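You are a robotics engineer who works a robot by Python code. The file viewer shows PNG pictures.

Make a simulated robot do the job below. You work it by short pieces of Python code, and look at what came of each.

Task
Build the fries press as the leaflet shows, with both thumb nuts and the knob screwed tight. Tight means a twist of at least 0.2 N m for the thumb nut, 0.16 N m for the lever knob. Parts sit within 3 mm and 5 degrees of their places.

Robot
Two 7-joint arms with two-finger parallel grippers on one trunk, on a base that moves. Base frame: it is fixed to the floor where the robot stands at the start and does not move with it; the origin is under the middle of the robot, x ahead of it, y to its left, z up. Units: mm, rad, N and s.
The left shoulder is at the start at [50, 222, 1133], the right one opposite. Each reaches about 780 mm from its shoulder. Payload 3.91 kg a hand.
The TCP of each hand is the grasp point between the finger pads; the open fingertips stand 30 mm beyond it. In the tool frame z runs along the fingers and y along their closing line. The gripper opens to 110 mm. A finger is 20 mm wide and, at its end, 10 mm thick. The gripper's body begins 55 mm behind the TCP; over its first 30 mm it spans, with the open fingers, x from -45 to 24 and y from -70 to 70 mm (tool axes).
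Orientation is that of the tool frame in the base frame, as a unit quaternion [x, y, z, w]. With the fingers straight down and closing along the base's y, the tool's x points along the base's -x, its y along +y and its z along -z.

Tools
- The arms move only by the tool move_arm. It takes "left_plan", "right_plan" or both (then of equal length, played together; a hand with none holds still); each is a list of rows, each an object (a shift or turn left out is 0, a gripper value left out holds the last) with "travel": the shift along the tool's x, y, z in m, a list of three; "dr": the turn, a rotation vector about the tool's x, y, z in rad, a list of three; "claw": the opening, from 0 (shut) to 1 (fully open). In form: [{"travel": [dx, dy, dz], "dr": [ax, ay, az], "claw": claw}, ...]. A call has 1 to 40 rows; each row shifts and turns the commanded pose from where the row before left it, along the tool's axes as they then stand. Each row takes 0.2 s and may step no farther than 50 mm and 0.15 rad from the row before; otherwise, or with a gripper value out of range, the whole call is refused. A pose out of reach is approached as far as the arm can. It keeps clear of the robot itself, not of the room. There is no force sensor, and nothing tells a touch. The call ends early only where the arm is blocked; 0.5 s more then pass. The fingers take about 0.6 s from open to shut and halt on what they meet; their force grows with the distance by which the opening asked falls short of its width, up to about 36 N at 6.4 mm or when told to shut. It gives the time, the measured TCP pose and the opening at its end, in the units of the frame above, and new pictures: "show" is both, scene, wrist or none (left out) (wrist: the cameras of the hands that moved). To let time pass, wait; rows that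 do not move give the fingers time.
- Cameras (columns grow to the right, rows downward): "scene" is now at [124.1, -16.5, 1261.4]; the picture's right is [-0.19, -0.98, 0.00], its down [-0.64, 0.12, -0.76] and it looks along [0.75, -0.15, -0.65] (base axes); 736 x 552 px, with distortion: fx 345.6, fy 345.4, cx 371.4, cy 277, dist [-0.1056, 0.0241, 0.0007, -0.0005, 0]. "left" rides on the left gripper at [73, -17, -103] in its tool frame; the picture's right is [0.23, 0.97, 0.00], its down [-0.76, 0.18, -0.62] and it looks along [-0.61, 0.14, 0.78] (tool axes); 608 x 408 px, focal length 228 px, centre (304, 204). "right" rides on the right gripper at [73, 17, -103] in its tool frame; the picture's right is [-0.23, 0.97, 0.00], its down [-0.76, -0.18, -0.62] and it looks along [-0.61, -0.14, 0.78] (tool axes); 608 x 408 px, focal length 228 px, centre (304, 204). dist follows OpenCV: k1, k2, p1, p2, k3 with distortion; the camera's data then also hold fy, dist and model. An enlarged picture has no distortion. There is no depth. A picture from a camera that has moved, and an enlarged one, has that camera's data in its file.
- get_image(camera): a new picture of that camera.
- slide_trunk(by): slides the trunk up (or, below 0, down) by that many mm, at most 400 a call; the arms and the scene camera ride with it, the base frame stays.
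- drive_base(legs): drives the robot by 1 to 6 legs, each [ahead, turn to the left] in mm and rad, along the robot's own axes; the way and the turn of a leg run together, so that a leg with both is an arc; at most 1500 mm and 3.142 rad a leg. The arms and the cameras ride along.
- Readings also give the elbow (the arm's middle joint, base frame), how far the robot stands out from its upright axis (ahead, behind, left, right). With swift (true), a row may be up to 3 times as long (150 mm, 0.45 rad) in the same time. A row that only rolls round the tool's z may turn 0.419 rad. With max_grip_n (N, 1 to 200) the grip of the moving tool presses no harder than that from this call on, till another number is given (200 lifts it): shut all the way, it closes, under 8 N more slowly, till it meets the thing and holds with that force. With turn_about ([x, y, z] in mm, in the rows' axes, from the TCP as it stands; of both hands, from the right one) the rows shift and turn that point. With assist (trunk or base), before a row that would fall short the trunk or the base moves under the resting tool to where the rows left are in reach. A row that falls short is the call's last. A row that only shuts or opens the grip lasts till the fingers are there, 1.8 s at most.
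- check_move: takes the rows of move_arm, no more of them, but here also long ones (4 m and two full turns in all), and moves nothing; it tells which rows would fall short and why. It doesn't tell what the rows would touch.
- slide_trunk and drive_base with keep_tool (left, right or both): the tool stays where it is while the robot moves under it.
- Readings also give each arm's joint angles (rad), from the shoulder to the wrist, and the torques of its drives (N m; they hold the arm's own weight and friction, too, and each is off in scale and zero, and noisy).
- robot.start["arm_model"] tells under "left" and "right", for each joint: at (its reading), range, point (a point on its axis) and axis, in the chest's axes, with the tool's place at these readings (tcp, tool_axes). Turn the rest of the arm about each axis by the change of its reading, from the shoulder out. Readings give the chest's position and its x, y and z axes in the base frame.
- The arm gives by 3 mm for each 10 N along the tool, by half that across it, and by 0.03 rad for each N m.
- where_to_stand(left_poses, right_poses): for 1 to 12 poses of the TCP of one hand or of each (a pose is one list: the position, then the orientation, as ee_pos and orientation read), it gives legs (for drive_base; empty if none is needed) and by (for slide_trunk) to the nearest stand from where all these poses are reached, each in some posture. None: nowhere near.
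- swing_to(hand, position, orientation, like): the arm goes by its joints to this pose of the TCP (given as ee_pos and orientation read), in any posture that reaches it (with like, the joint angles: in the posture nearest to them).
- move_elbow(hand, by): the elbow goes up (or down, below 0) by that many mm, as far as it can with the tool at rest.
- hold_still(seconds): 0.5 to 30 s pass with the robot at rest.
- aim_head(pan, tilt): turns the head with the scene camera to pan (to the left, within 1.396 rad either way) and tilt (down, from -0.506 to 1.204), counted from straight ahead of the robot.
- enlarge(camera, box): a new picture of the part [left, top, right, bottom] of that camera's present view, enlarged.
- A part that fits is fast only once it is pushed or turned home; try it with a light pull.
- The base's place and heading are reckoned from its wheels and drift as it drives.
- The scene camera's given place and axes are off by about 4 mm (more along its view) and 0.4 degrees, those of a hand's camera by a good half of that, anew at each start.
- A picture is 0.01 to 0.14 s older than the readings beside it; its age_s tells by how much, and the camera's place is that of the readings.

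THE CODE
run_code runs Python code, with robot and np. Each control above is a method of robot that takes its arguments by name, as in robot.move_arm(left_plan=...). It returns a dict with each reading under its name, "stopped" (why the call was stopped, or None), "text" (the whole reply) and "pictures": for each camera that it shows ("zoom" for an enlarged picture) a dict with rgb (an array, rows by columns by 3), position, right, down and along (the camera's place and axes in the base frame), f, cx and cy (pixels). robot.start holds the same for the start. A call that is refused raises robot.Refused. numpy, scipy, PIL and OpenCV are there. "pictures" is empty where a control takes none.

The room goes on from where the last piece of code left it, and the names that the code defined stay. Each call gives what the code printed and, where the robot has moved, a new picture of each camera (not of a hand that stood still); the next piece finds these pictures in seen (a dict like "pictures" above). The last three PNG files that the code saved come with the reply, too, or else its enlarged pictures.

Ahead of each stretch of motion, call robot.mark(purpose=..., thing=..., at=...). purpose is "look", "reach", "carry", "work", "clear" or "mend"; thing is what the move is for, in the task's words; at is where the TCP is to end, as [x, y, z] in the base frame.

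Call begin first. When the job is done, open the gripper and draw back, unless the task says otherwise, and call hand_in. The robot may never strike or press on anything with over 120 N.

Request:
begin()

```text
The code runs in /workdir/runs/start0.
time: 0.0
left_ee_pos: [400.2, -46.4, 1122.4]
left_orientation: [0.001, 1.0, 0.001, 0.0]
left_finger_gap: 110.0
left_joint angles: [1.99, 0.077, -1.501, 1.381, -1.175, 1.742, -1.787]
left_joint torques: [17.68, 2.39, 7.25, -2.7, 0.05, -0.03, -0.07]
left_elbow: [322.4, 226.9, 1253.9]
right_ee_pos: [248.8, -317.3, 1184.7]
right_orientation: [0.0, 1.0, 0.0, 0.001]
right_finger_gap: 110.3
right_joint angles: [0.283, 2.096, 0.387, 2.094, -0.757, 1.827, -2.477]
right_joint torques: [3.14, 7.27, 3.17, -3.76, -0.05, -0.02, -0.02]
right_elbow: [23.9, -474.6, 1285.5]
trunk travel left (down, up): [-375.0, 107.0]
robot x, y, heading: [0.8, 0.6, -0.004]
stands out: [446.0, 293.0, 293.0, 550.0]
chest position: [-0.1, -0.1, 1133.0]
chest axes: [[1.0, 0.0, 0.0], [0.0, 1.0, 0.0], [0.0, 0.0, 1.0]]
head pan, tilt: [-0.194, 0.705]
at 0 s; pictures: scene, right, left
```

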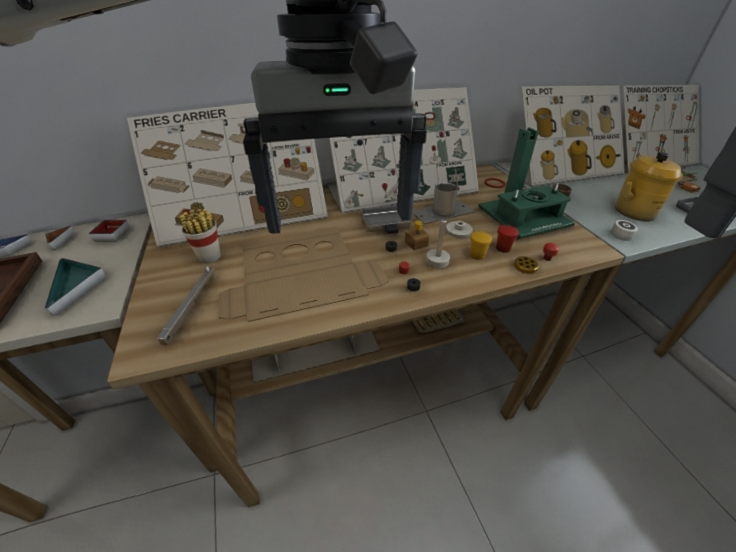

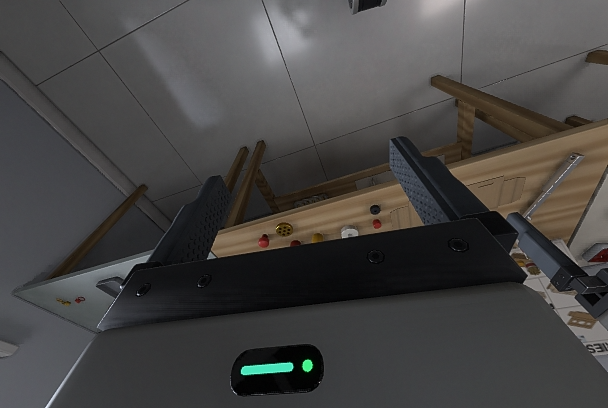

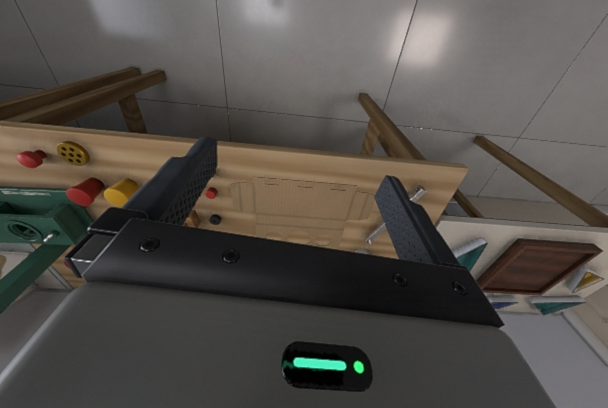

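```python
import numpy as np, cv2, json
from PIL import Image
print(robot.start.keys())
for k,v in robot.start.items():
    if k not in ('pictures','text'): print(k, v)
print({k:(v if k!='rgb' else v.shape) for k,v in robot.start['pictures']['scene'].items()})
r=robot.enlarge(camera='scene', box=[320,80,490,220])
Image.fromarray(r['pictures']['zoom']['rgb']).save('a.png')
print({k:(v if k!='rgb' else v.shape) for k,v in r['pictures']['zoom'].items()})
r=robot.enlarge(camera='scene', box=[350,170,510,300])
Image.fromarray(r['pictures']['zoom']['rgb']).save('b.png')
r=robot.enlarge(camera='scene', box=[440,120,630,280])
Image.fromarray(r['pictures']['zoom']['rgb']).save('c.png')
```

```text
dict_keys(['stopped', 'text', 'time', 'left_ee_pos', 'left_orientation', 'left_finger_gap', 'left_joint angles', 'left_joint torques', 'left_elbow', 'right_ee_pos', 'right_orientation', 'right_finger_gap', 'right_joint angles', 'right_joint torques', 'right_elbow', 'trunk travel left (down, up)', 'robot x, y, heading', 'stands out', 'chest position', 'chest axes', 'head pan, tilt', 'pictures', 'arm_model'])
stopped None
time 0.0
left_ee_pos [400.2, -46.4, 1122.4]
left_orientation [0.001, 1.0, 0.001, 0.0]
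left_finger_gap 110.0
left_joint angles [1.99, 0.077, -1.501, 1.381, -1.175, 1.742, -1.787]
left_joint torques [17.68, 2.39, 7.25, -2.7, 0.05, -0.03, -0.07]
left_elbow [322.4, 226.9, 1253.9]
right_ee_pos [248.8, -317.3, 1184.7]
right_orientation [0.0, 1.0, 0.0, 0.001]
right_finger_gap 110.3
right_joint angles [0.283, 2.096, 0.387, 2.094, -0.757, 1.827, -2.477]
right_joint torques [3.14, 7.27, 3.17, -3.76, -0.05, -0.02, -0.02]
right_elbow [23.9, -474.6, 1285.5]
trunk travel left (down, up) [-375.0, 107.0]
robot x, y, heading [0.8, 0.6, -0.004]
stands out [446.0, 293.0, 293.0, 550.0]
chest position [-0.1, -0.1, 1133.0]
chest axes [[1.0, 0.0, 0.0], [0.0, 1.0, 0.0], [0.0, 0.0, 1.0]]
head pan, tilt [-0.194, 0.705]
arm_model {'left': {'at': [1.9895, 0.07627, -1.50063, 1.38073, -1.17478, 1.74149, -1.78774], 'range': [[-1.15192, 2.96706], [-0.40143, 2.56563], [-2.56563, 2.56563], [0.03491, 2.51327], [-2.86234, 2.86234], [-2.00713, 2.00713], [-3.00197, 3.00197]], 'point': [[50.0, 157.8, 0.0], [50.0, 222.2, 0.0], [131.3, 229.0, 36.2], [321.9, 225.0, 122.6], [359.2, 141.6, 145.8], [400.8, -46.9, 179.1], [400.8, -46.9, 124.1]], 'axis': [[0.0, -1.0, 0.0], [-0.4066, 0.0, 0.9136], [-0.9109, -0.0762, -0.4054], [0.4105, -0.0699, -0.9092], [-0.2123, 0.9623, -0.1699], [0.9765, 0.2154, 0.0], [0.0, 0.0, 1.0]], 'slides': [False, False, False, False, False, False, False], 'tcp': [400.8, -46.9, -10.9], 'tool_axes': [[-1.0, -0.0002, 0.0], [-0.0002, 1.0, 0.0], [0.0, 0.0, -1.0]]}, 'right': {'at': [0.28222, 2.09666, 0.38676, 2.09457, -0.75712, 1.82684, -2.47732], 'range': [[-1.15192, 2.96706], [-0.40143, 2.56563], [-2.56563, 2.56563], [0.03491, 2.51327], [-2.86234, 2.86234], [-2.00713, 2.00713], [-3.00197, 3.00197]], 'point': [[50.0, -157.8, 0.0], [50.0, -222.2, 0.0], [37.5, -299.5, 43.0], [24.4, -475.9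, 154.9], [100.1, -434.0, 192.3], [249.3, -317.2, 242.0], [249.3, -317.1, 187.0]], 'axis': [[0.0, -1.0, 0.0], [-0.9604, 0.0, -0.2785], [-0.1398, -0.8649, 0.4821], [-0.5853, 0.4648, 0.6644], [0.7615, 0.5965, 0.2535], [-0.6166, 0.7873, -0.0001], [0.0003, 0.0001, -1.0]], 'slides': [False, False, False, False, False, False, False], 'tcp': [249.3, -317.1, 52.0], 'tool_axes': [[-1.0, -0.0001, -0.0003], [-0.0001, 1.0, 0.0001], [0.0003, 0.0001, -1.0]]}}
{'position': array([ 124.1,  -16.5, 1261.4]), 'right': array([-0.1921, -0.9814,  0.    ]), 'down': array([-0.636 ,  0.1245, -0.7616]), 'along': array([ 0.7474, -0.1463, -0.6481]), 'f': 345.6, 'cx': 371.4, 'cy': 277.0, 'fy': 345.4, 'dist': array([-0.1056,  0.0241,  0.0007, -0.0005,  0.    ]), 'model': 'radial', 'age_s': 0.049, 'rgb': (552, 736, 3)}
{'position': array([ 124.1,  -16.5, 1261.4]), 'right': array([-0.1921, -0.9814,  0.    ]), 'down': array([-0.636 ,  0.1245, -0.7616]), 'along': array([ 0.7474, -0.1463, -0.6481]), 'f': 1270.3, 'cx': 237.1, 'cy': 760.9, 'age_s': 0.049, 'rgb': (550, 736, 3)}
at 0 s; pictures: a.png, b.png, c.png
```

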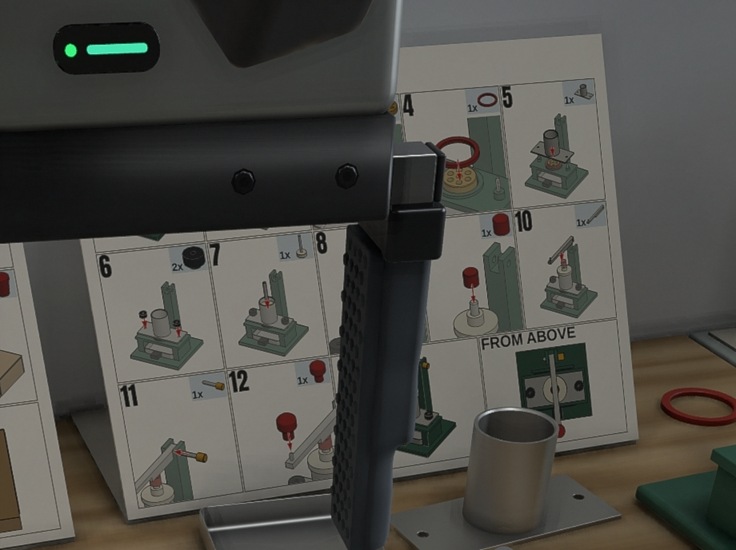

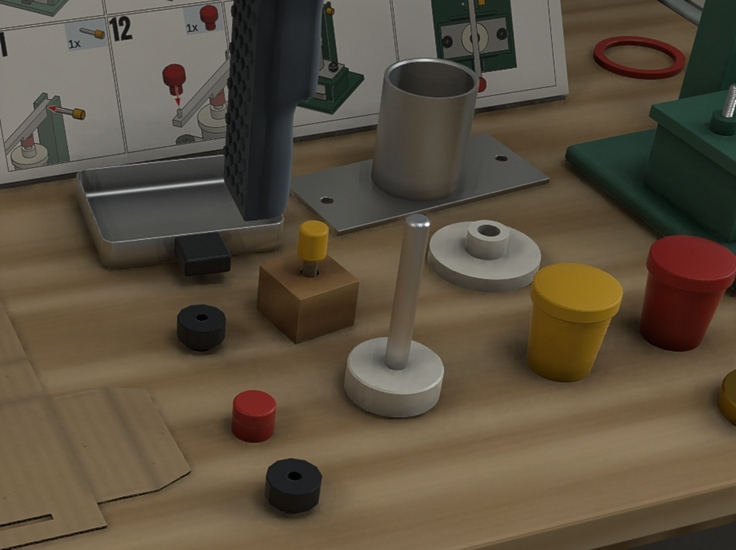

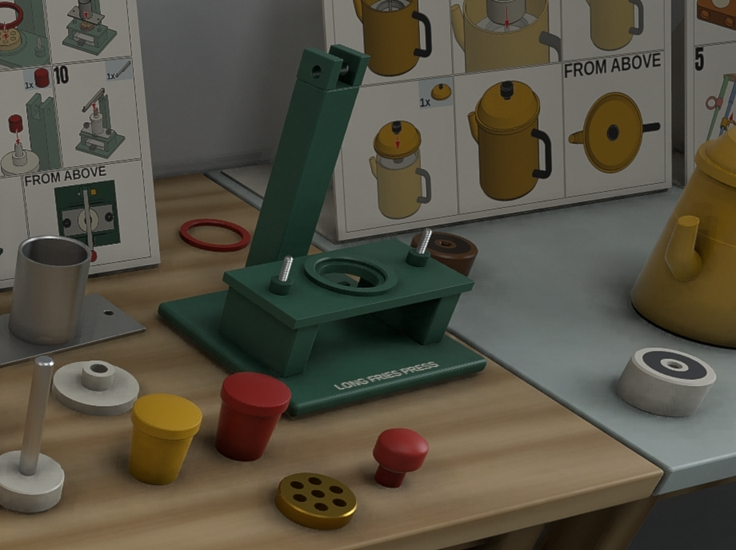

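```python
from scipy.spatial.transform import Rotation as Rot
np.set_printoptions(precision=3,suppress=True,linewidth=150)
def ray(c,u,v):
    fy=c.get('fy',c['f'])
    if 'dist' in c and c['dist'] is not None and np.any(c['dist']):
        K=np.array([[c['f'],0,c['cx']],[0,fy,c['cy']],[0,0,1.]])
        p=cv2.undistortPointsIter(np.array([[[u,v]]],float),K,np.array(c['dist'],float),None,None,(3,50,1e-9))[0,0]
    else: p=np.array([(u-c['cx'])/c['f'],(v-c['cy'])/fy])
    d=np.array(c['right'])*p[0]+np.array(c['down'])*p[1]+np.array(c['along'])
    return np.array(c['position'],float),d/np.linalg.norm(d)
def onz(c,u,v,z):
    o,d=ray(c,u,v); return o+d*(z-o[2])/d[2]
def proj(c,P):
    P=np.atleast_2d(np.array(P,float))-np.array(c['position'])
    x=P@np.array(c['right']);y=P@np.array(c['down']);z=P@np.array(c['along'])
    x=x/z;y=y/z
    if 'dist' in c and c['dist'] is not None:
        k1,k2,p1,p2,k3=c['dist'];r2=x*x+y*y;s=1+k1*r2+k2*r2*r2+k3*r2**3
        x,y=x*s+2*p1*x*y+p2*(r2+2*x*x),y*s+p1*(r2+2*y*y)+2*p2*x*y
    return np.stack([c['f']*x+c['cx'],c.get('fy',c['f'])*y+c['cy']],1).squeeze()
def tri(*obs):
    A=np.zeros((3,3));b=np.zeros(3);rs=[]
    for c,u,v in obs:
        o,d=ray(c,u,v);M=np.eye(3)-np.outer(d,d);A+=M;b+=M@o;rs.append((o,M))
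    P=np.linalg.solve(A,b)
    return P,[round(float(np.linalg.norm(M@(P-o))),2) for o,M in rs]
S0=robot.start['pictures']['scene'];L0=robot.start['pictures']['left'];R0=robot.start['pictures']['right']
print({k:v for k,v in L0.items() if k!='rgb'})
print(tri((S0,526,263),(L0,73,153),(R0,284,229)))
print(tri((S0,404,265),(L0,211,193),(R0,377,223)))
print(tri((S0,413,283),(R0,375,209)))
print(tri((S0,109,381),(L0,467,168)))
print(tri((S0,166,337),(L0,421,191),(R0,577,157)))
```

```text
{'position': array([ 328.6,  -64.3, 1225.3]), 'right': array([-0.228,  0.974, -0.   ]), 'down': array([0.762, 0.178, 0.622]), 'along': array([ 0.606,  0.141, -0.783]), 'f': 228.4, 'cx': 304.0, 'cy': 204.0, 'age_s': 0.041}
(array([ 636.73 , -469.25 ,  800.335]), [3.31, 2.49, 0.92])
(array([ 671.246, -197.716,  806.184]), [4.04, 2.95, 1.42])
(array([ 622.494, -200.266,  798.246]), [0.74, 0.74])
(array([492.431, 345.24 , 785.825]), [4.92, 4.92])
(array([560.29 , 262.128, 804.685]), [1.76, 2.6, 1.78])
at 0 s; pictures: none, as the robot has not moved
```

```python
Z=790
for n,(u,v) in dict(FL=(109,381),FR=(623,258),BR=(497,164),press_fl=(519,238),press_fr=(574,225),press_bl=(479,206),die=(526,266),knob=(549,258),nut1=(413,287),nut2=(391,249),cap=(404,271),plunger=(438,262),lid=(459,230),pin=(417,244),tray=(386,222),barrel=(445,211),ring=(495,184),lever0=(164,342),lever1=(210,271),leafL=(341,212),leafR=(479,191),cupY=(479,256),cupR=(504,249),fries=(209,258)).items():
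    print(n,onz(S0,u,v,Z))
print(robot.start['text'])
```

```text
FL [493.017 347.997 790.   ]
FR [ 621.434 -727.623  790.   ]
BR [1193.244 -682.958  790.   ]
press_fl [ 744.36  -512.157  790.   ]
press_fr [ 775.136 -698.47   790.   ]
press_bl [ 914.019 -481.756  790.   ]
die [ 638.729 -469.753  790.   ]
knob [ 655.574 -540.801  790.   ]
nut1 [ 620.554 -200.107  790.   ]
nut2 [ 757.785 -187.068  790.   ]
cap [ 673.817 -195.56   790.   ]
plunger [ 689.889 -278.481  790.   ]
lid [ 805.561 -376.049  790.   ]
pin [ 765.863 -252.681  790.   ]
tray [ 877.062 -202.571  790.   ]
barrel [ 903.635 -375.124  790.   ]
ring [1040.673 -596.694  790.   ]
lever0 [563.459 274.037 790.   ]
lever1 [756.074 221.404 790.   ]
leafL [951.411 -94.241 790.   ]
leafR [1002.366 -523.009  790.   ]
cupY [ 693.38  -379.498  790.   ]
cupR [ 708.034 -451.146  790.   ]
fries [806.314 231.699 790.   ]
time: 0.0
left_ee_pos: [400.2, -46.4, 1122.4]
left_orientation: [0.001, 1.0, 0.001, 0.0]
left_finger_gap: 110.0
left_joint angles: [1.99, 0.077, -1.501, 1.381, -1.175, 1.742, -1.787]
left_joint torques: [17.68, 2.39, 7.25, -2.7, 0.05, -0.03, -0.07]
left_elbow: [322.4, 226.9, 1253.9]
right_ee_pos: [248.8, -317.3, 1184.7]
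right_orientation: [0.0, 1.0, 0.0, 0.001]
right_finger_gap: 110.3
right_joint angles: [0.283, 2.096, 0.387, 2.094, -0.757, 1.827, -2.477]
right_joint torques: [3.14, 7.27, 3.17, -3.76, -0.05, -0.02, -0.02]
right_elbow: [23.9, -474.6, 1285.5]
trunk travel left (down, up): [-375.0, 107.0]
robot x, y, heading: [0.8, 0.6, -0.004]
stands out: [446.0, 293.0, 293.0, 550.0]
chest position: [-0.1, -0.1, 1133.0]
chest axes: [[1.0, 0.0, 0.0], [0.0, 1.0, 0.0], [0.0, 0.0, 1.0]]
head pan, tilt: [-0.194, 0.705]
at 0 s; pictures: none, as the robot has not moved
```

```python
from scipy.spatial.transform import Slerp
ST={'last':robot.start}
def upd(r):
    ST['last']=r; return r
def pose(h):
    r=ST['last']; return np.array(r[h+'_ee_pos'],float),Rot.from_quat(r[h+'_orientation'])
def Rdown(yaw=0,pitch=0,roll=0):
    # fingers down; yaw about base z; pitch>0 leans the fingertips forward (away from the camera side)
    return Rot.from_euler('z',yaw)*Rot.from_euler('y',-pitch)*Rot.from_euler('x',roll)*Rot.from_quat([0,1,0,0])
def rows_from(p0,R0,poses):
    rows=[];p,R=np.array(p0,float),R0
    for q,Q,c in poses:
        row={'travel':(R.inv().apply(np.array(q)-p)/1000).tolist(),'dr':(R.inv()*Q).as_rotvec().tolist()}
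        if c is not None: row['claw']=float(np.clip(c,0,1))
        rows.append(row);p,R=np.array(q,float),Q
    return rows
def line(p0,R0,p1,R1,claw=None,step=45,ang=0.14,n=None):
    p0=np.array(p0,float);p1=np.array(p1,float);rv=(R0.inv()*R1).as_rotvec()
    if n is None: n=max(1,int(np.ceil(max(np.linalg.norm(p1-p0)/step,np.linalg.norm(rv)/ang))))
    return [(p0+(p1-p0)*k/n,R0*Rot.from_rotvec(rv*k/n),claw) for k in range(1,n+1)]
def brief(r):
    for h in ('left','right'):
        print(h,r[h+'_ee_pos'],r[h+'_orientation'],'gap',r[h+'_finger_gap'],'q',r[h+'_joint angles'])
    print('t',r['time'],'stopped',r['stopped'],'chest',r['chest position'],'base',r['robot x, y, heading'])
def save(pic,name): Image.fromarray(pic['rgb']).save(name)
def zoom(cam,box,name=None):
    z=robot.enlarge(camera=cam,box=[float(b) for b in box])['pictures']['zoom']
    if name: save(z,name)
    return z
p,R=pose('left')
tgt=[330,260,1122]
robot.mark(purpose='look',thing='leaflet',at=tgt)
r=upd(robot.move_arm(left_plan=rows_from(p,R,line(p,R,tgt,Rdown())),show='scene'))
brief(r); print(r['text'])
S1=r['pictures']['scene']
zoom('scene',[315,85,490,216],'a.png')
zoom('scene',[322,95,412,162],'b.png')
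```

```text
left [327.8, 259.1, 1122.7] [0.001, 1.0, -0.002, 0.001] gap 110.0 q [2.018, 1.119, -1.415, 2.068, -1.108, 1.946, -2.087]
right [248.7, -317.6, 1184.6] [0.0, 1.0, 0.0, 0.001] gap 110.3 q [0.281, 2.101, 0.389, 2.089, -0.754, 1.829, -2.48]
t 1.9 stopped None chest [-0.6, -0.3, 1130.5] base [0.8, 0.6, -0.004]
time: 1.9
left_ee_pos: [327.8, 259.1, 1122.7]
left_orientation: [0.001, 1.0, -0.002, 0.001]
left_finger_gap: 110.0
left_joint angles: [2.018, 1.119, -1.415, 2.068, -1.108, 1.946, -2.087]
left_joint torques: [10.75, -2.31, 5.63, -2.73, -0.03, 0.03, 0.0]
left_elbow: [182.5, 479.4, 1196.0]
right_ee_pos: [248.7, -317.6, 1184.6]
right_orientation: [0.0, 1.0, 0.0, 0.001]
right_finger_gap: 110.3
right_joint angles: [0.281, 2.101, 0.389, 2.089, -0.754, 1.829, -2.48]
right_joint torques: [2.84, 8.02, 3.16, -3.87, -0.11, 0.0, -0.06]
right_elbow: [24.5, -476.1, 1287.3]
left joints allow a turn about the tool's z of: [0.873, -5.236]
trunk travel left (down, up): [-375.0, 107.0]
robot x, y, heading: [0.8, 0.6, -0.004]
stands out: [374.0, 293.0, 545.0, 550.0]
chest position: [-0.6, -0.3, 1130.5]
chest axes: [[1.0, -0.0001, 0.0], [0.0001, 1.0, 0.0003], [0.0, -0.0003, 1.0]]
head pan, tilt: [-0.194, 0.705]
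at 2 s; pictures: scene, left, a.png, b.png
```

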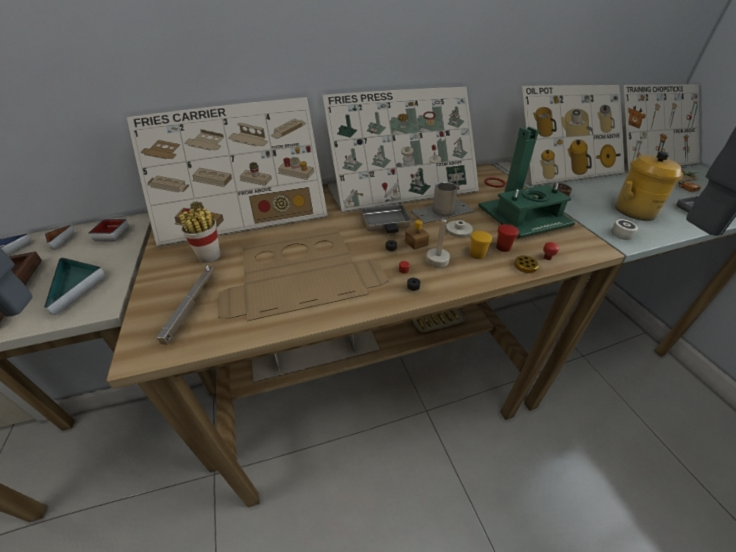

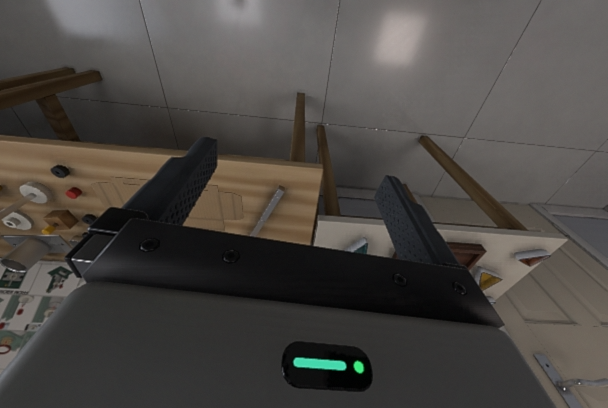

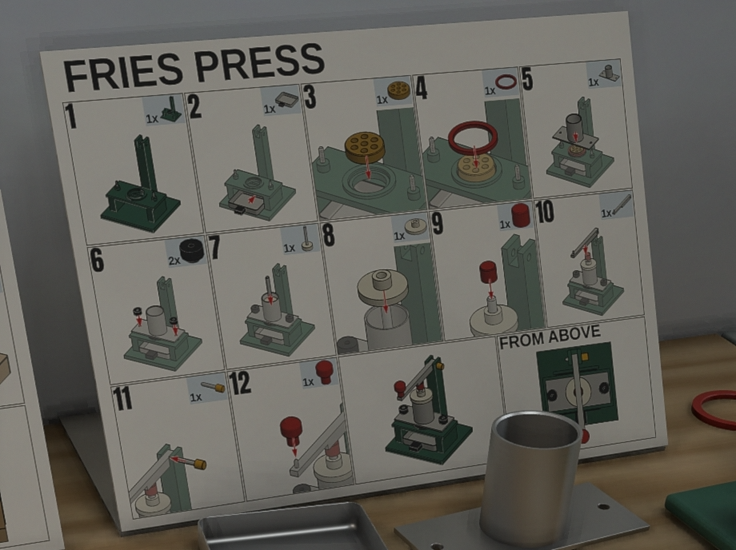

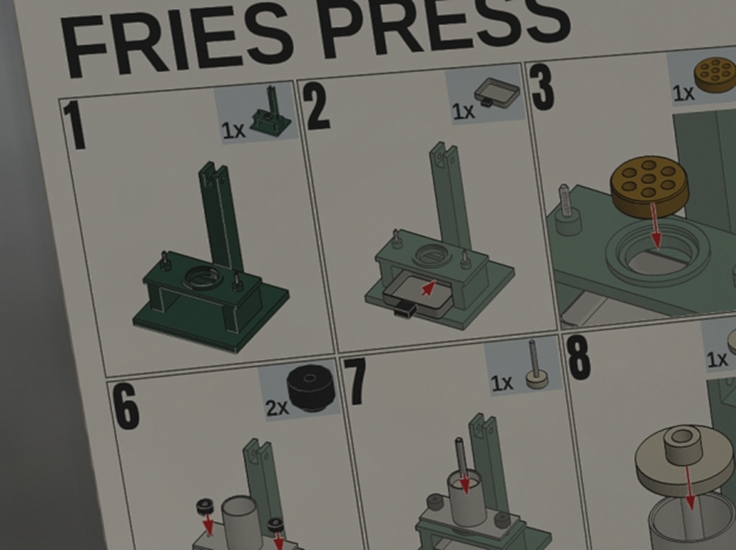

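```python
Z1={}
Z1['lever']=zoom('scene',[130,255,250,345],'a.png')
Z1['leaf2']=zoom('scene',[335,160,475,215],'b.png')
Z1['press']=zoom('scene',[465,120,625,240],'c.png')
Z1['parts']=zoom('scene',[350,175,510,295])
Z1['parts2']=zoom('scene',[460,200,580,290])
def P7(p,R): return list(map(float,p))+R.as_quat().tolist()
print(robot.where_to_stand(right_poses=[P7([1040,-597,822],Rdown(1.2)),P7([835,-593,1060],Rdown(0.16)),P7([638,-470,822],Rdown(0.16))],left_poses=[P7([660,248,822],Rdown(-0.26)),P7([820,-205,822],Rdown(0.16))])['text'])
print(robot.where_to_stand(right_poses=[P7([1040,-597,822],Rdown(1.2))])['text'])
```

```text
legs: None
by: None
legs: [[0.0, -0.876], [585.8, 0.0], [0.0, 1.923]]
by: -100.0
at 2 s; pictures: scene, a.png, b.png, c.png
```

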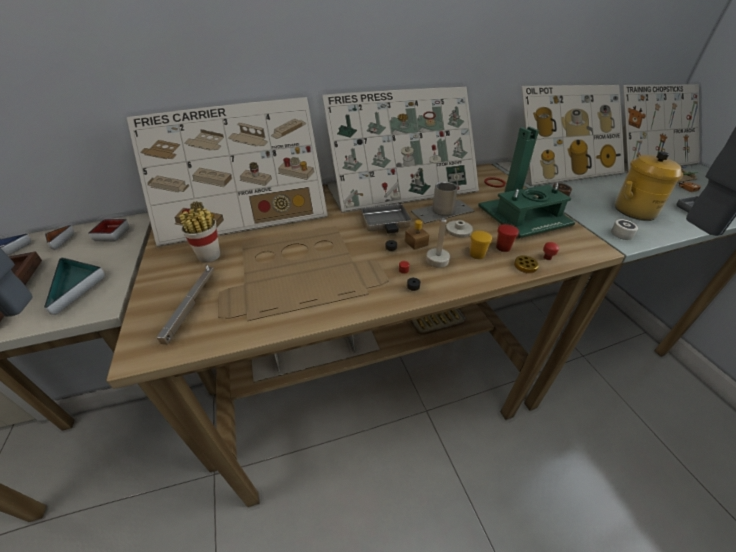

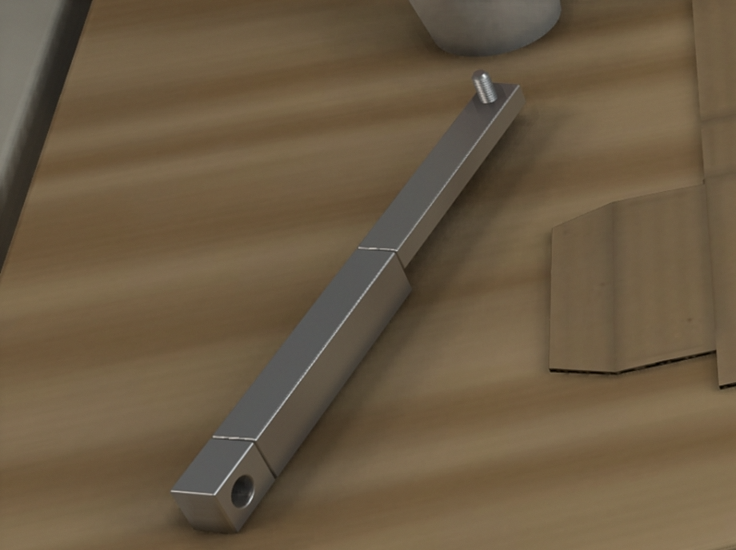

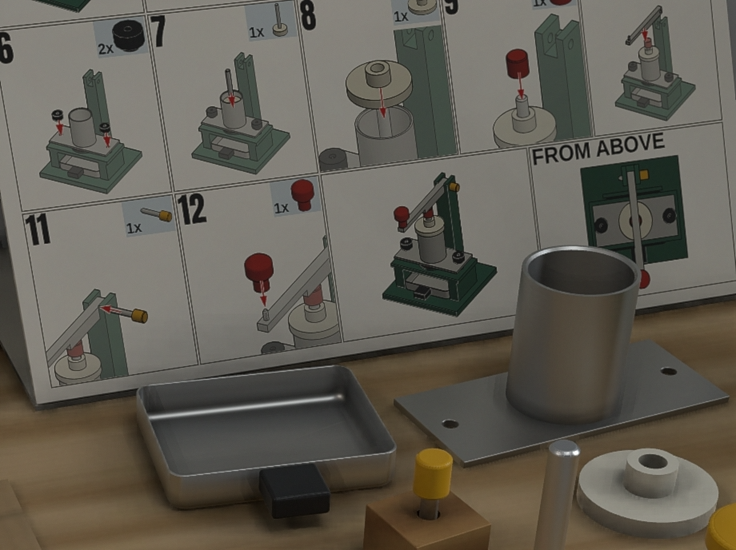

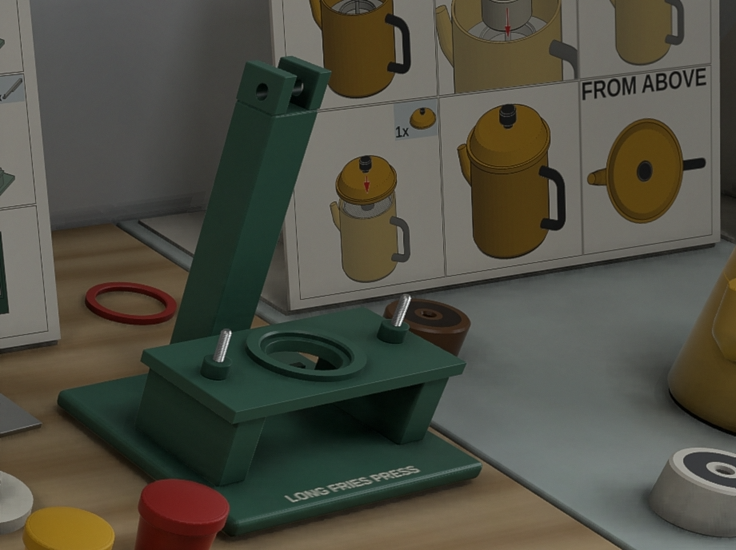

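```python
AM=robot.start['arm_model']
def fk(h,q,full=False):
    m=AM[h];T=np.eye(4);pts=[];axs=[]
    for i in range(7):
        a=np.array(m['axis'][i]);a=a/np.linalg.norm(a);p=np.array(m['point'][i])
        pts.append(T[:3,:3]@p+T[:3,3]);axs.append(T[:3,:3]@a)
        Rm=Rot.from_rotvec(a*(q[i]-m['at'][i])).as_matrix();M=np.eye(4);M[:3,:3]=Rm;M[:3,3]=p-Rm@p
        T=T@M
    P=T[:3,:3]@np.array(m['tcp'])+T[:3,3];Rm=T[:3,:3]@np.array(m['tool_axes']).T
    return (P,Rm,np.array(pts),np.array(axs)) if full else (P,Rm)
r=ST['last']
for h in ('left','right'):
    P,Rm,pts,axs=fk(h,r[h+'_joint angles'],True);print(P+r['chest position'],r[h+'_ee_pos']);print(pts, np.linalg.norm(pts[3]-pts[1]),np.linalg.norm(pts[5]-pts[3]),np.linalg.norm(P-pts[5]))
for nm,kw in dict(
  press=dict(right_poses=[P7([835,-593,1060],Rdown(0.16)),P7([835,-593,900],Rdown(0.16))]),
  press_both=dict(right_poses=[P7([835,-593,1060],Rdown(0.16))],left_poses=[P7([820,-593,1020],Rdown(-0.8))]),
  lever=dict(left_poses=[P7([660,248,822],Rdown(-0.26))]),
  lever_press=dict(left_poses=[P7([660,248,822],Rdown(-0.26))],right_poses=[P7([835,-593,1060],Rdown(0.16))]),
  ring_press=dict(right_poses=[P7([1040,-597,822],Rdown(1.2)),P7([835,-593,1060],Rdown(0.16))]),
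  ringL=dict(left_poses=[P7([1040,-597,822],Rdown(-0.5))]),
  ring_tilt=dict(right_poses=[P7([1040,-597,822],Rdown(0.2,0.4))]),
  ).items():
    print(nm,robot.where_to_stand(**kw)['text'].replace('\n',' '))
print(onz(R0,365,8,300),onz(R0,365,8,0))
z=zoom('right',[300,0,440,90],'a.png')
```

```text
[ 327.615  259.349 1122.291] [327.8, 259.1, 1122.7]
[[ 50.    157.8     0.   ]
 [ 50.    222.2     0.   ]
 [ 85.128 302.499  16.867]
 [181.798 481.327  66.713]
 [237.892 418.568 109.138]
 [327.535 260.272 181.789]
 [327.732 260.091 126.789]] 298.27548079066673 288.69897807164676 189.99999999999991
[ 248.826 -317.485 1184.169] [248.7, -317.6, 1184.6]
[[  50.    -157.8      0.   ]
 [  50.    -222.2      0.   ]
 [  37.46  -299.305   43.337]
 [  24.258 -475.2    156.017]
 [  99.993 -433.543  193.617]
 [ 249.473 -317.252  243.669]
 [ 249.459 -317.162  188.669]] 298.35055734776756 288.70765225988134 190.0000262586729
press legs: [[0.0, -0.541], [437.3, 0.0], [0.0, 0.541]] by: 0.0
press_both legs: [[0.0, -0.876], [585.8, 0.0], [0.0, 0.614]] by: 100.0
lever legs: [[150.0, 0.0]] by: -100.0
lever_press legs: [[0.0, -0.541], [437.3, 0.0], [0.0, 0.541]] by: 0.0
ring_press legs: [[0.0, -0.876], [585.8, 0.0], [0.0, 1.923]] by: -100.0
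ringL legs: [[0.0, -0.876], [585.8, 0.0], [0.0, -0.695]] by: 0.0
ring_tilt legs: [[0.0, -0.675], [480.2, 0.0], [0.0, 1.199]] by: -100.0
[188.257 -97.167 300.   ] [191.699 -35.72    0.   ]
at 2 s; pictures: scene, a.png
```

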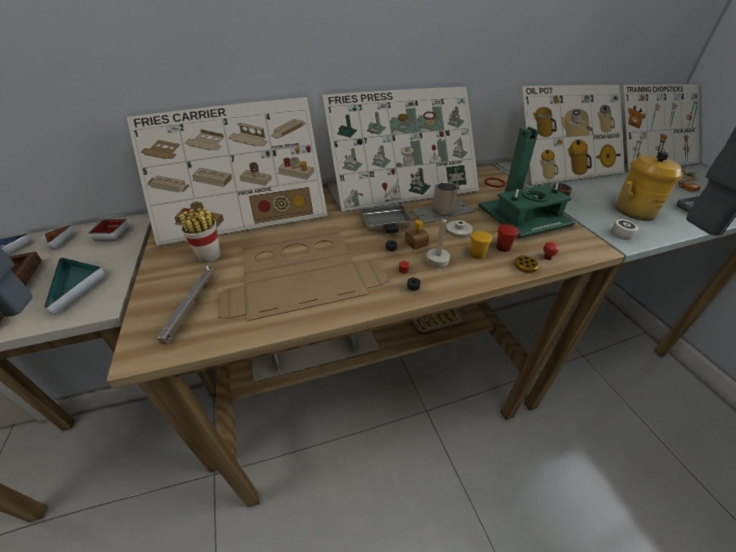

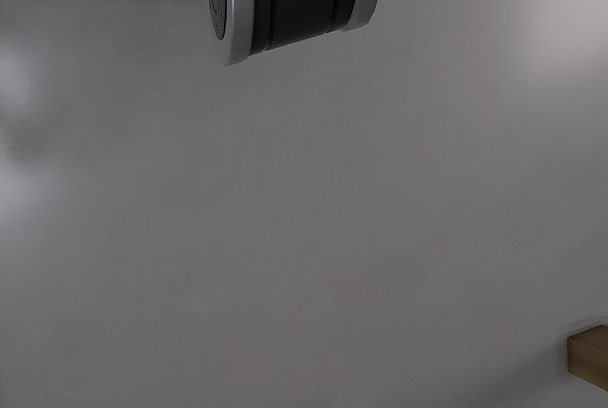

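```python
robot.mark(purpose='look',thing='room between the base and the table',at=[330,260,1122])
r=upd(robot.aim_head(pan=-0.194,tilt=1.05))
S2=r['pictures']['scene'];print({k:v for k,v in S2.items() if k!='rgb'});print(r['text'])
```

```text
{'position': array([ 105.9,  -12.9, 1233. ]), 'right': array([-0.192, -0.981,  0.   ]), 'down': array([-0.851,  0.167, -0.499]), 'along': array([ 0.489, -0.096, -0.867]), 'f': 345.6, 'cx': 371.4, 'cy': 277.0, 'fy': 345.4, 'dist': array([-0.106,  0.024,  0.001, -0.001,  0.   ]), 'model': 'radial', 'age_s': 0.024}
time: 3.1
left_ee_pos: [328.0, 258.5, 1121.5]
left_orientation: [0.0, 1.0, -0.001, 0.0]
left_finger_gap: 110.0
left_joint angles: [2.016, 1.115, -1.417, 2.068, -1.108, 1.946, -2.084]
left_joint torques: [11.46, -2.39, 5.74, -2.72, 0.06, -0.04, -0.06]
left_elbow: [185.2, 481.6, 1198.6]
right_ee_pos: [248.8, -317.4, 1184.7]
right_orientation: [0.0, 1.0, 0.0, 0.001]
right_finger_gap: 110.3
right_joint angles: [0.281, 2.101, 0.389, 2.089, -0.754, 1.829, -2.48]
right_joint torques: [3.29, 7.28, 3.21, -3.79, -0.06, -0.02, -0.04]
right_elbow: [24.5, -476.1, 1287.3]
trunk travel left (down, up): [-375.0, 107.0]
robot x, y, heading: [0.8, 0.6, -0.004]
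stands out: [375.0, 293.0, 545.0, 550.0]
chest position: [-0.6, -0.1, 1130.5]
chest axes: [[1.0, 0.0, 0.0], [0.0, 1.0, 0.0], [0.0, 0.0, 1.0]]
head pan, tilt: [-0.194, 1.049]
at 3 s; pictures: scene
```

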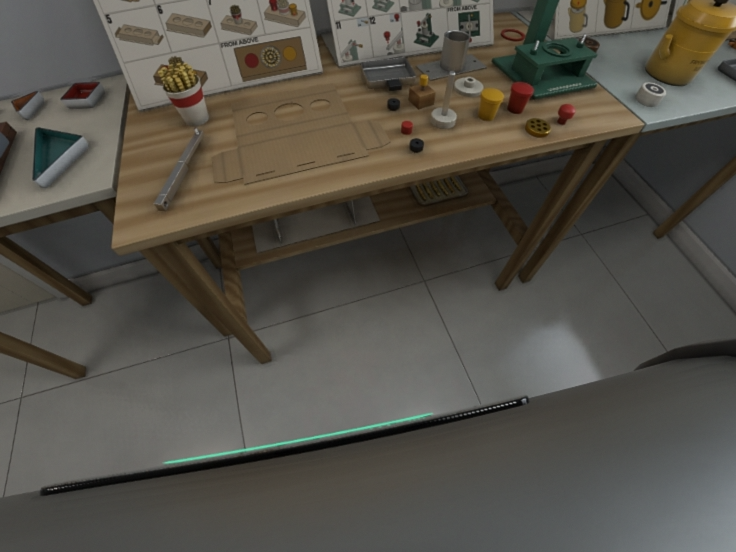

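```python
for zz in (0,100,200,300,400,500,600):
    print(zz,onz(z,222,65,zz),onz(z,374,20,zz))
print('chest edge',[onz(S2,300,455,zz) for zz in (1000,1100,1150)])
print('legs',onz(S2,265,361,0),onz(S2,501,290,0),onz(S2,525,281,0),onz(S2,226,335,0))
print('shelf',tri((S2,240,266),(S1,232,399)),tri((S2,496,203),(S1,494,327)))
zz=robot.get_image(camera='right')['pictures']['right'];save(zz,'a.png')
zz=robot.get_image(camera='left')['pictures']['left'];save(zz,'b.png')
```

```text
0 [201.077 -95.44    0.   ] [201.111  53.172   0.   ]
100 [ 199.195 -111.315  100.   ] [199.226  25.775 100.   ]
200 [ 197.313 -127.19   200.   ] [197.341  -1.623 200.   ]
300 [ 195.431 -143.066  300.   ] [195.456 -29.02  300.   ]
400 [ 193.548 -158.941  400.   ] [193.572 -56.418 400.   ]
500 [ 191.666 -174.817  500.   ] [191.687 -83.815 500.   ]
600 [ 189.784 -190.692  600.   ] [ 189.802 -111.213  600.   ]
chest edge [array([ 121.968,   28.642, 1000.   ]), array([ 115.072,   10.813, 1100.   ]), array([ 111.624,    1.898, 1150.   ])]
legs [528.648 301.138   0.   ] [ 640.134 -657.739    0.   ] [ 660.086 -775.323    0.   ] [657.706 445.845   0.   ]
shelf (array([554.999, 201.437, 588.775]), [3.97, 3.97]) (array([1156.44 , -868.313,  -83.09 ]), [0.89, 0.89])
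at 3 s; pictures: a.png, b.png
```

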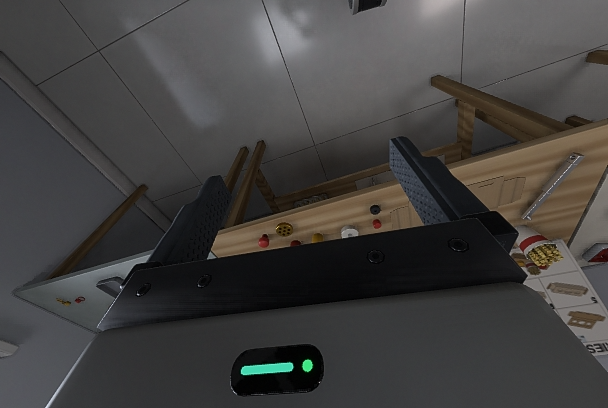

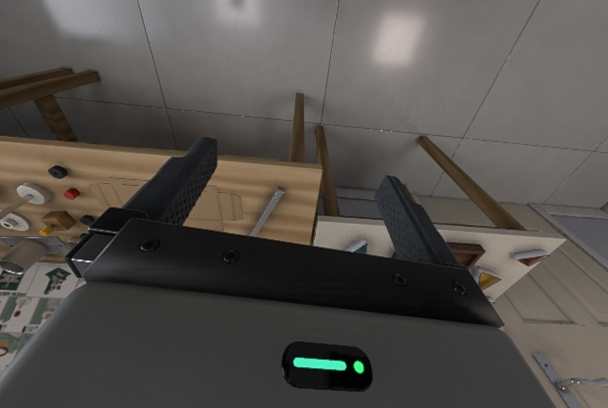

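```python
def stand_of(r):
    if r['legs'] is None: return None
    x,y,th=ST['last']['robot x, y, heading']
    for a,t in r['legs']:
        if abs(t)<1e-9: x+=a*np.cos(th);y+=a*np.sin(th)
        else:
            x+=a/t*(np.sin(th+t)-np.sin(th));y+=-a/t*(np.cos(th+t)-np.cos(th));th+=t
    return np.round([x,y,th,r['by']],2)
for X in (1000,1050,1100,1150,1200,1300,1500):
    for Y in (-600,-300):
        print(X,Y,stand_of(robot.where_to_stand(right_poses=[P7([X,Y,900],Rdown(0.1))])))
```

```text
1000 -600 [ 374.43 -375.73    0.52    0.  ]
1000 -300 [ 375.29 -150.71    0.52 -100.  ]
1050 -600 [ 374.04 -450.9     1.04 -100.  ]
1050 -300 [ 374.49 -300.97    1.57    0.  ]
1100 -600 [ 374.04 -450.9     1.04 -100.  ]
1100 -300 [ 374.49 -300.97    1.57    0.  ]
1150 -600 None
1150 -300 [ 374.49 -300.97    1.57    0.  ]
1200 -600 None
1200 -300 None
1300 -600 None
1300 -300 None
1500 -600 None
1500 -300 None
at 3 s; pictures: scene
```

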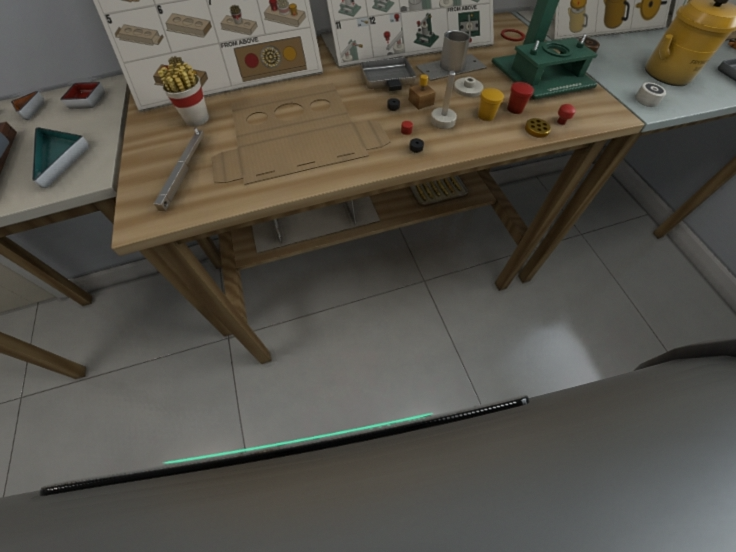

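```python
x0,y0,th0=ST['last']['robot x, y, heading']
goal=np.array([392,-420]);hd=0.3
d=goal-[x0,y0];b=np.arctan2(d[1],d[0])
legs=[[0,float(b-th0)],[float(np.linalg.norm(d)),0],[0,float(hd-b)]]
print(legs)
robot.mark(purpose='reach',thing='tray and the other parts of the fries press',at=[724,-649,1185])
r=upd(robot.drive_base(legs=legs))
print(r['text'])
S3=r['pictures']['scene'];print({k:v for k,v in S3.items() if k!='rgb'})
```

```text
[[0, -0.8175981591709401], [574.4056058222274, 0], [0, 1.12159815917094]]
time: 12.8
left_ee_pos: [805.9, -435.1, 1120.9]
left_orientation: [0.381, 0.925, 0.0, 0.0]
left_finger_gap: 110.0
left_joint angles: [2.016, 1.115, -1.417, 2.068, -1.108, 1.946, -2.084]
left_joint torques: [11.57, -2.12, 5.93, -2.92, 0.03, -0.04, -0.08]
left_elbow: [857.5, -173.8, 1196.4]
right_ee_pos: [343.7, -790.4, 1185.0]
right_orientation: [0.38, 0.925, 0.001, 0.001]
right_finger_gap: 110.3
right_joint angles: [0.281, 2.1, 0.391, 2.089, -0.754, 1.831, -2.48]
right_joint torques: [3.16, 7.48, 3.01, -3.72, -0.04, 0.0, -0.04]
right_elbow: [72.8, -742.1, 1286.0]
trunk travel left (down, up): [-373.0, 109.0]
robot x, y, heading: [388.2, -388.8, -0.781]
stands out: [375.0, 293.0, 545.0, 550.0]
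chest position: [389.8, -389.9, 1131.0]
chest axes: [[0.7105, -0.7037, 0.0], [0.7037, 0.7105, 0.0], [0.0, 0.0, 1.0]]
head pan, tilt: [-0.194, 1.049]
stopped in leg 2: the robot was blocked (the scanner: something stands in the base's way); the commanded pose is now the measured one
{'position': array([ 456.2, -473. , 1233. ]), 'right': array([-0.827, -0.562,  0.   ]), 'down': array([-0.487,  0.717, -0.499]), 'along': array([ 0.28 , -0.412, -0.867]), 'f': 345.6, 'cx': 371.4, 'cy': 277.0, 'fy': 345.4, 'dist': array([-0.106,  0.024,  0.001, -0.001,  0.   ]), 'model': 'radial', 'age_s': 0.049}
at 13 s; pictures: scene, right, left
```

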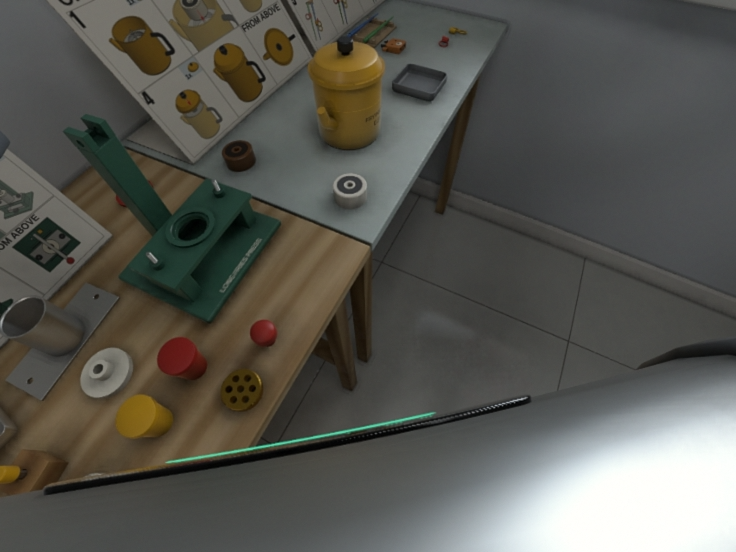

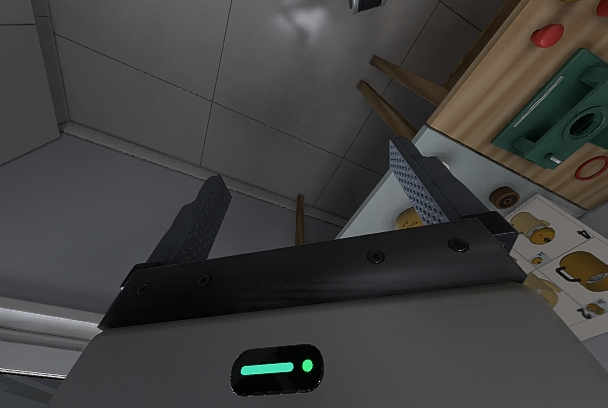

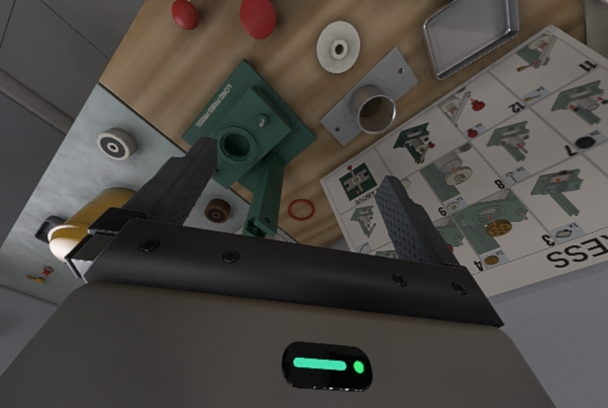

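```python
A={}
A['S']=seen['scene'];A['L']=seen['left'];A['R']=seen['right']
A['Sp']=zoom('scene',[50,105,330,330],'a.png')
A['Lp']=zoom('left',[160,50,400,250],'b.png')
A['Rp']=zoom('right',[440,20,608,200],'c.png')
for k in ('Sp','Lp','Rp'): print({a:(b if a!='rgb' else b.shape) for a,b in A[k].items()})
```

```text
{'position': array([ 456.2, -473. , 1233. ]), 'right': array([-0.827, -0.562,  0.   ]), 'down': array([-0.487,  0.717, -0.499]), 'along': array([ 0.28 , -0.412, -0.867]), 'f': 763.8, 'cx': 807.9, 'cy': 423.1, 'age_s': 0.049, 'rgb': (550, 736, 3)}
{'position': array([ 743.2, -396.1, 1225.6]), 'right': array([ 0.525,  0.851, -0.002]), 'down': array([ 0.666, -0.409,  0.624]), 'along': array([ 0.531, -0.329, -0.781]), 'f': 465.9, 'cx': 353.0, 'cy': 314.2, 'age_s': 0.041, 'rgb': (408, 608, 3)}
{'position': array([ 304.9, -726. , 1288.5]), 'right': array([0.847, 0.531, 0.   ]), 'down': array([ 0.415, -0.662,  0.624]), 'along': array([ 0.331, -0.528, -0.782]), 'f': 517.7, 'cx': -81.1, 'cy': 417.1, 'age_s': 0.044, 'rgb': (408, 608, 3)}
at 13 s; pictures: a.png, b.png, c.png
```

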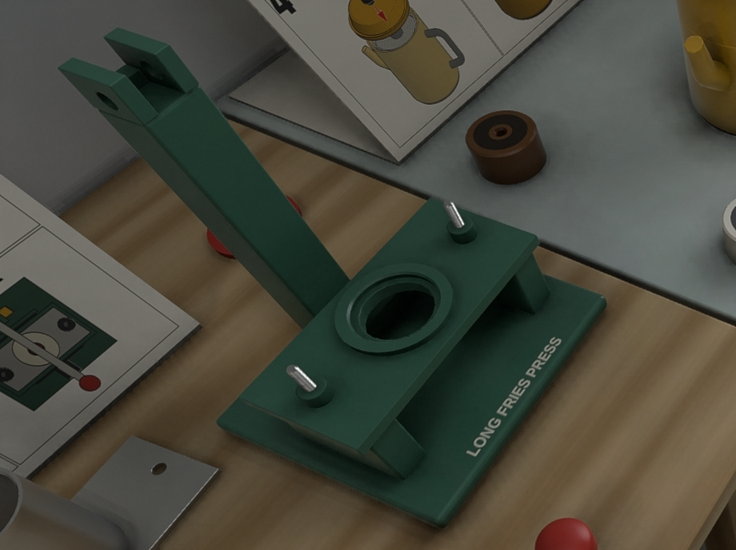

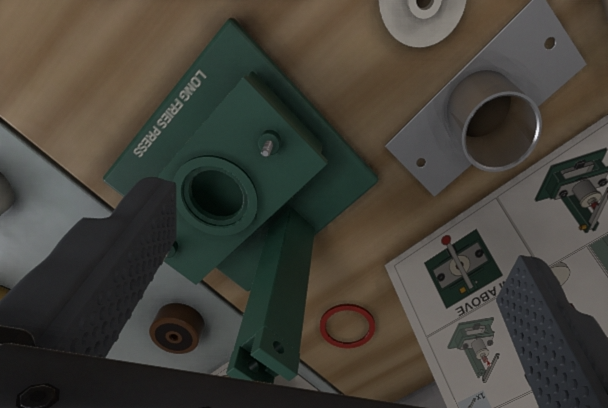

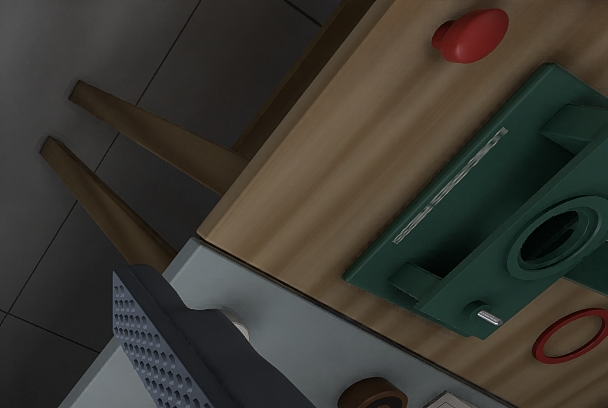

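```python
Sp,Lp,Rp=A['Sp'],A['Lp'],A['Rp']
print('studL top',tri((Sp,292,370),(Lp,265,153)))
print('studR top',tri((Sp,449,205),(Rp,500,323)))
print('seat',tri((Sp,394,308),(Lp,216,195),(Rp,558,236)))
print('base FL',tri((Sp,443,524),(Lp,232,19),(Rp,549,64)))
print('base FR',tri((Sp,605,299),(Lp,105,177),(Rp,344,277)))
print('base BL',tri((Sp,218,421),(Lp,377,179)))
print('bridge FL',tri((Sp,361,450),(Lp,247,75)))
print('bridge BL',tri((Sp,240,398),(Lp,326,162)))
print('bridge BR',tri((Sp,433,197),(Lp,196,283),(Rp,484,339)))
print('fork hole L',tri((Sp,107,101),(Lp,278,346)))
print('ring',tri((Lp,347,326),(Rp,571,334)))
print('leaf corner',tri((Sp,200,327),(Lp,386,265)))
print('barrel hole R',tri((Sp,159,468),(Lp,421,162)))
print('plate corner',tri((Sp,219,469),(Lp,386,146)))
print('oil leaf corner',onz(Sp,399,162,790),'table corner',onz(Rp,197,235,790),onz(A['S'],372,246,790))
def curcam(cam):
    return robot.get_image(camera=cam)['pictures'][cam]
def zat(cam,P,k=6,name=None,c=None):
    c=c or curcam(cam);u,v=proj(c,P);H,W=c['rgb'].shape[:2];w,h=W/k/2,H/k/2
    u=np.clip(u,w,W-w);v=np.clip(v,h,H-h)
    return zoom(cam,[u-w,v-h,u+w,v+h],name)
```

```text
studL top (array([ 808.517, -508.181,  898.423]), [2.13, 2.13])
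studR top (array([ 842.782, -641.784,  888.134]), [1.29, 1.29])
seat (array([ 821.835, -574.156,  870.296]), [2.76, 1.41, 1.67])
base FL (array([ 734.073, -497.927,  808.604]), [2.57, 1.36, 1.45])
base FR (array([ 767.99 , -680.696,  808.394]), [2.84, 1.67, 1.49])
base BL (array([ 896.345, -464.85 ,  819.863]), [1.39, 1.39])
bridge FL (array([ 765.726, -497.51 ,  866.832]), [0.41, 0.41])
bridge BL (array([ 844.124, -482.222,  871.921]), [1.7, 1.7])
bridge BR (array([ 878.729, -652.131,  867.052]), [1.63, 0.85, 1.19])
fork hole L (array([ 889.62 , -542.784, 1004.966]), [0.75, 0.75])
ring (array([1042.513, -589.755,  800.977]), [0.69, 0.69])
leaf corner (array([ 987.396, -504.663,  807.452]), [2.68, 2.68])
barrel hole R (array([ 906.59 , -424.184,  810.887]), [1.86, 1.86])
plate corner (array([ 878.441, -444.406,  807.849]), [1.92, 1.92])
oil leaf corner [1022.178 -699.824  790.   ] table corner [ 623.874 -731.008  790.   ] [ 630.08  -730.493  790.   ]
at 13 s; pictures: none, as the robot has not moved
```

```python
import time, pickle
t=time.time()
A['Sseat']=zat('scene',[822,-574,870],6,'a.png');print(time.time()-t, A['Sseat']['f'])
A['Sfork']=zat('scene',[892,-556,1000],6,'b.png')
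A['Lseat']=zat('left',[822,-574,870],6,'c.png');print(A['Lseat']['f'])
A['Lfork']=zat('left',[892,-556,1000],6)
A['Lring']=zat('left',[1042,-590,800],6)
A['Lbarrel']=zat('left',[895,-370,830],3.5)
A['Llid']=zat('left',[795,-365,810],6)
A['Sbarrel']=zat('scene',[895,-370,830],4)
A['Slid']=zat('scene',[795,-365,810],6)
A['Sdie']=zat('scene',[640,-480,810],5)
A['SstudL']=zat('scene',[808,-508,885],6)
A['SstudR']=zat('scene',[835,-640,885],6)
A['LstudL']=zat('left',[808,-508,885],6)
print(time.time()-t)
```

```text
1.4958698749542236 1875.1
1369.5
11.754199504852295
at 13 s; pictures: a.png, b.png, c.png
```

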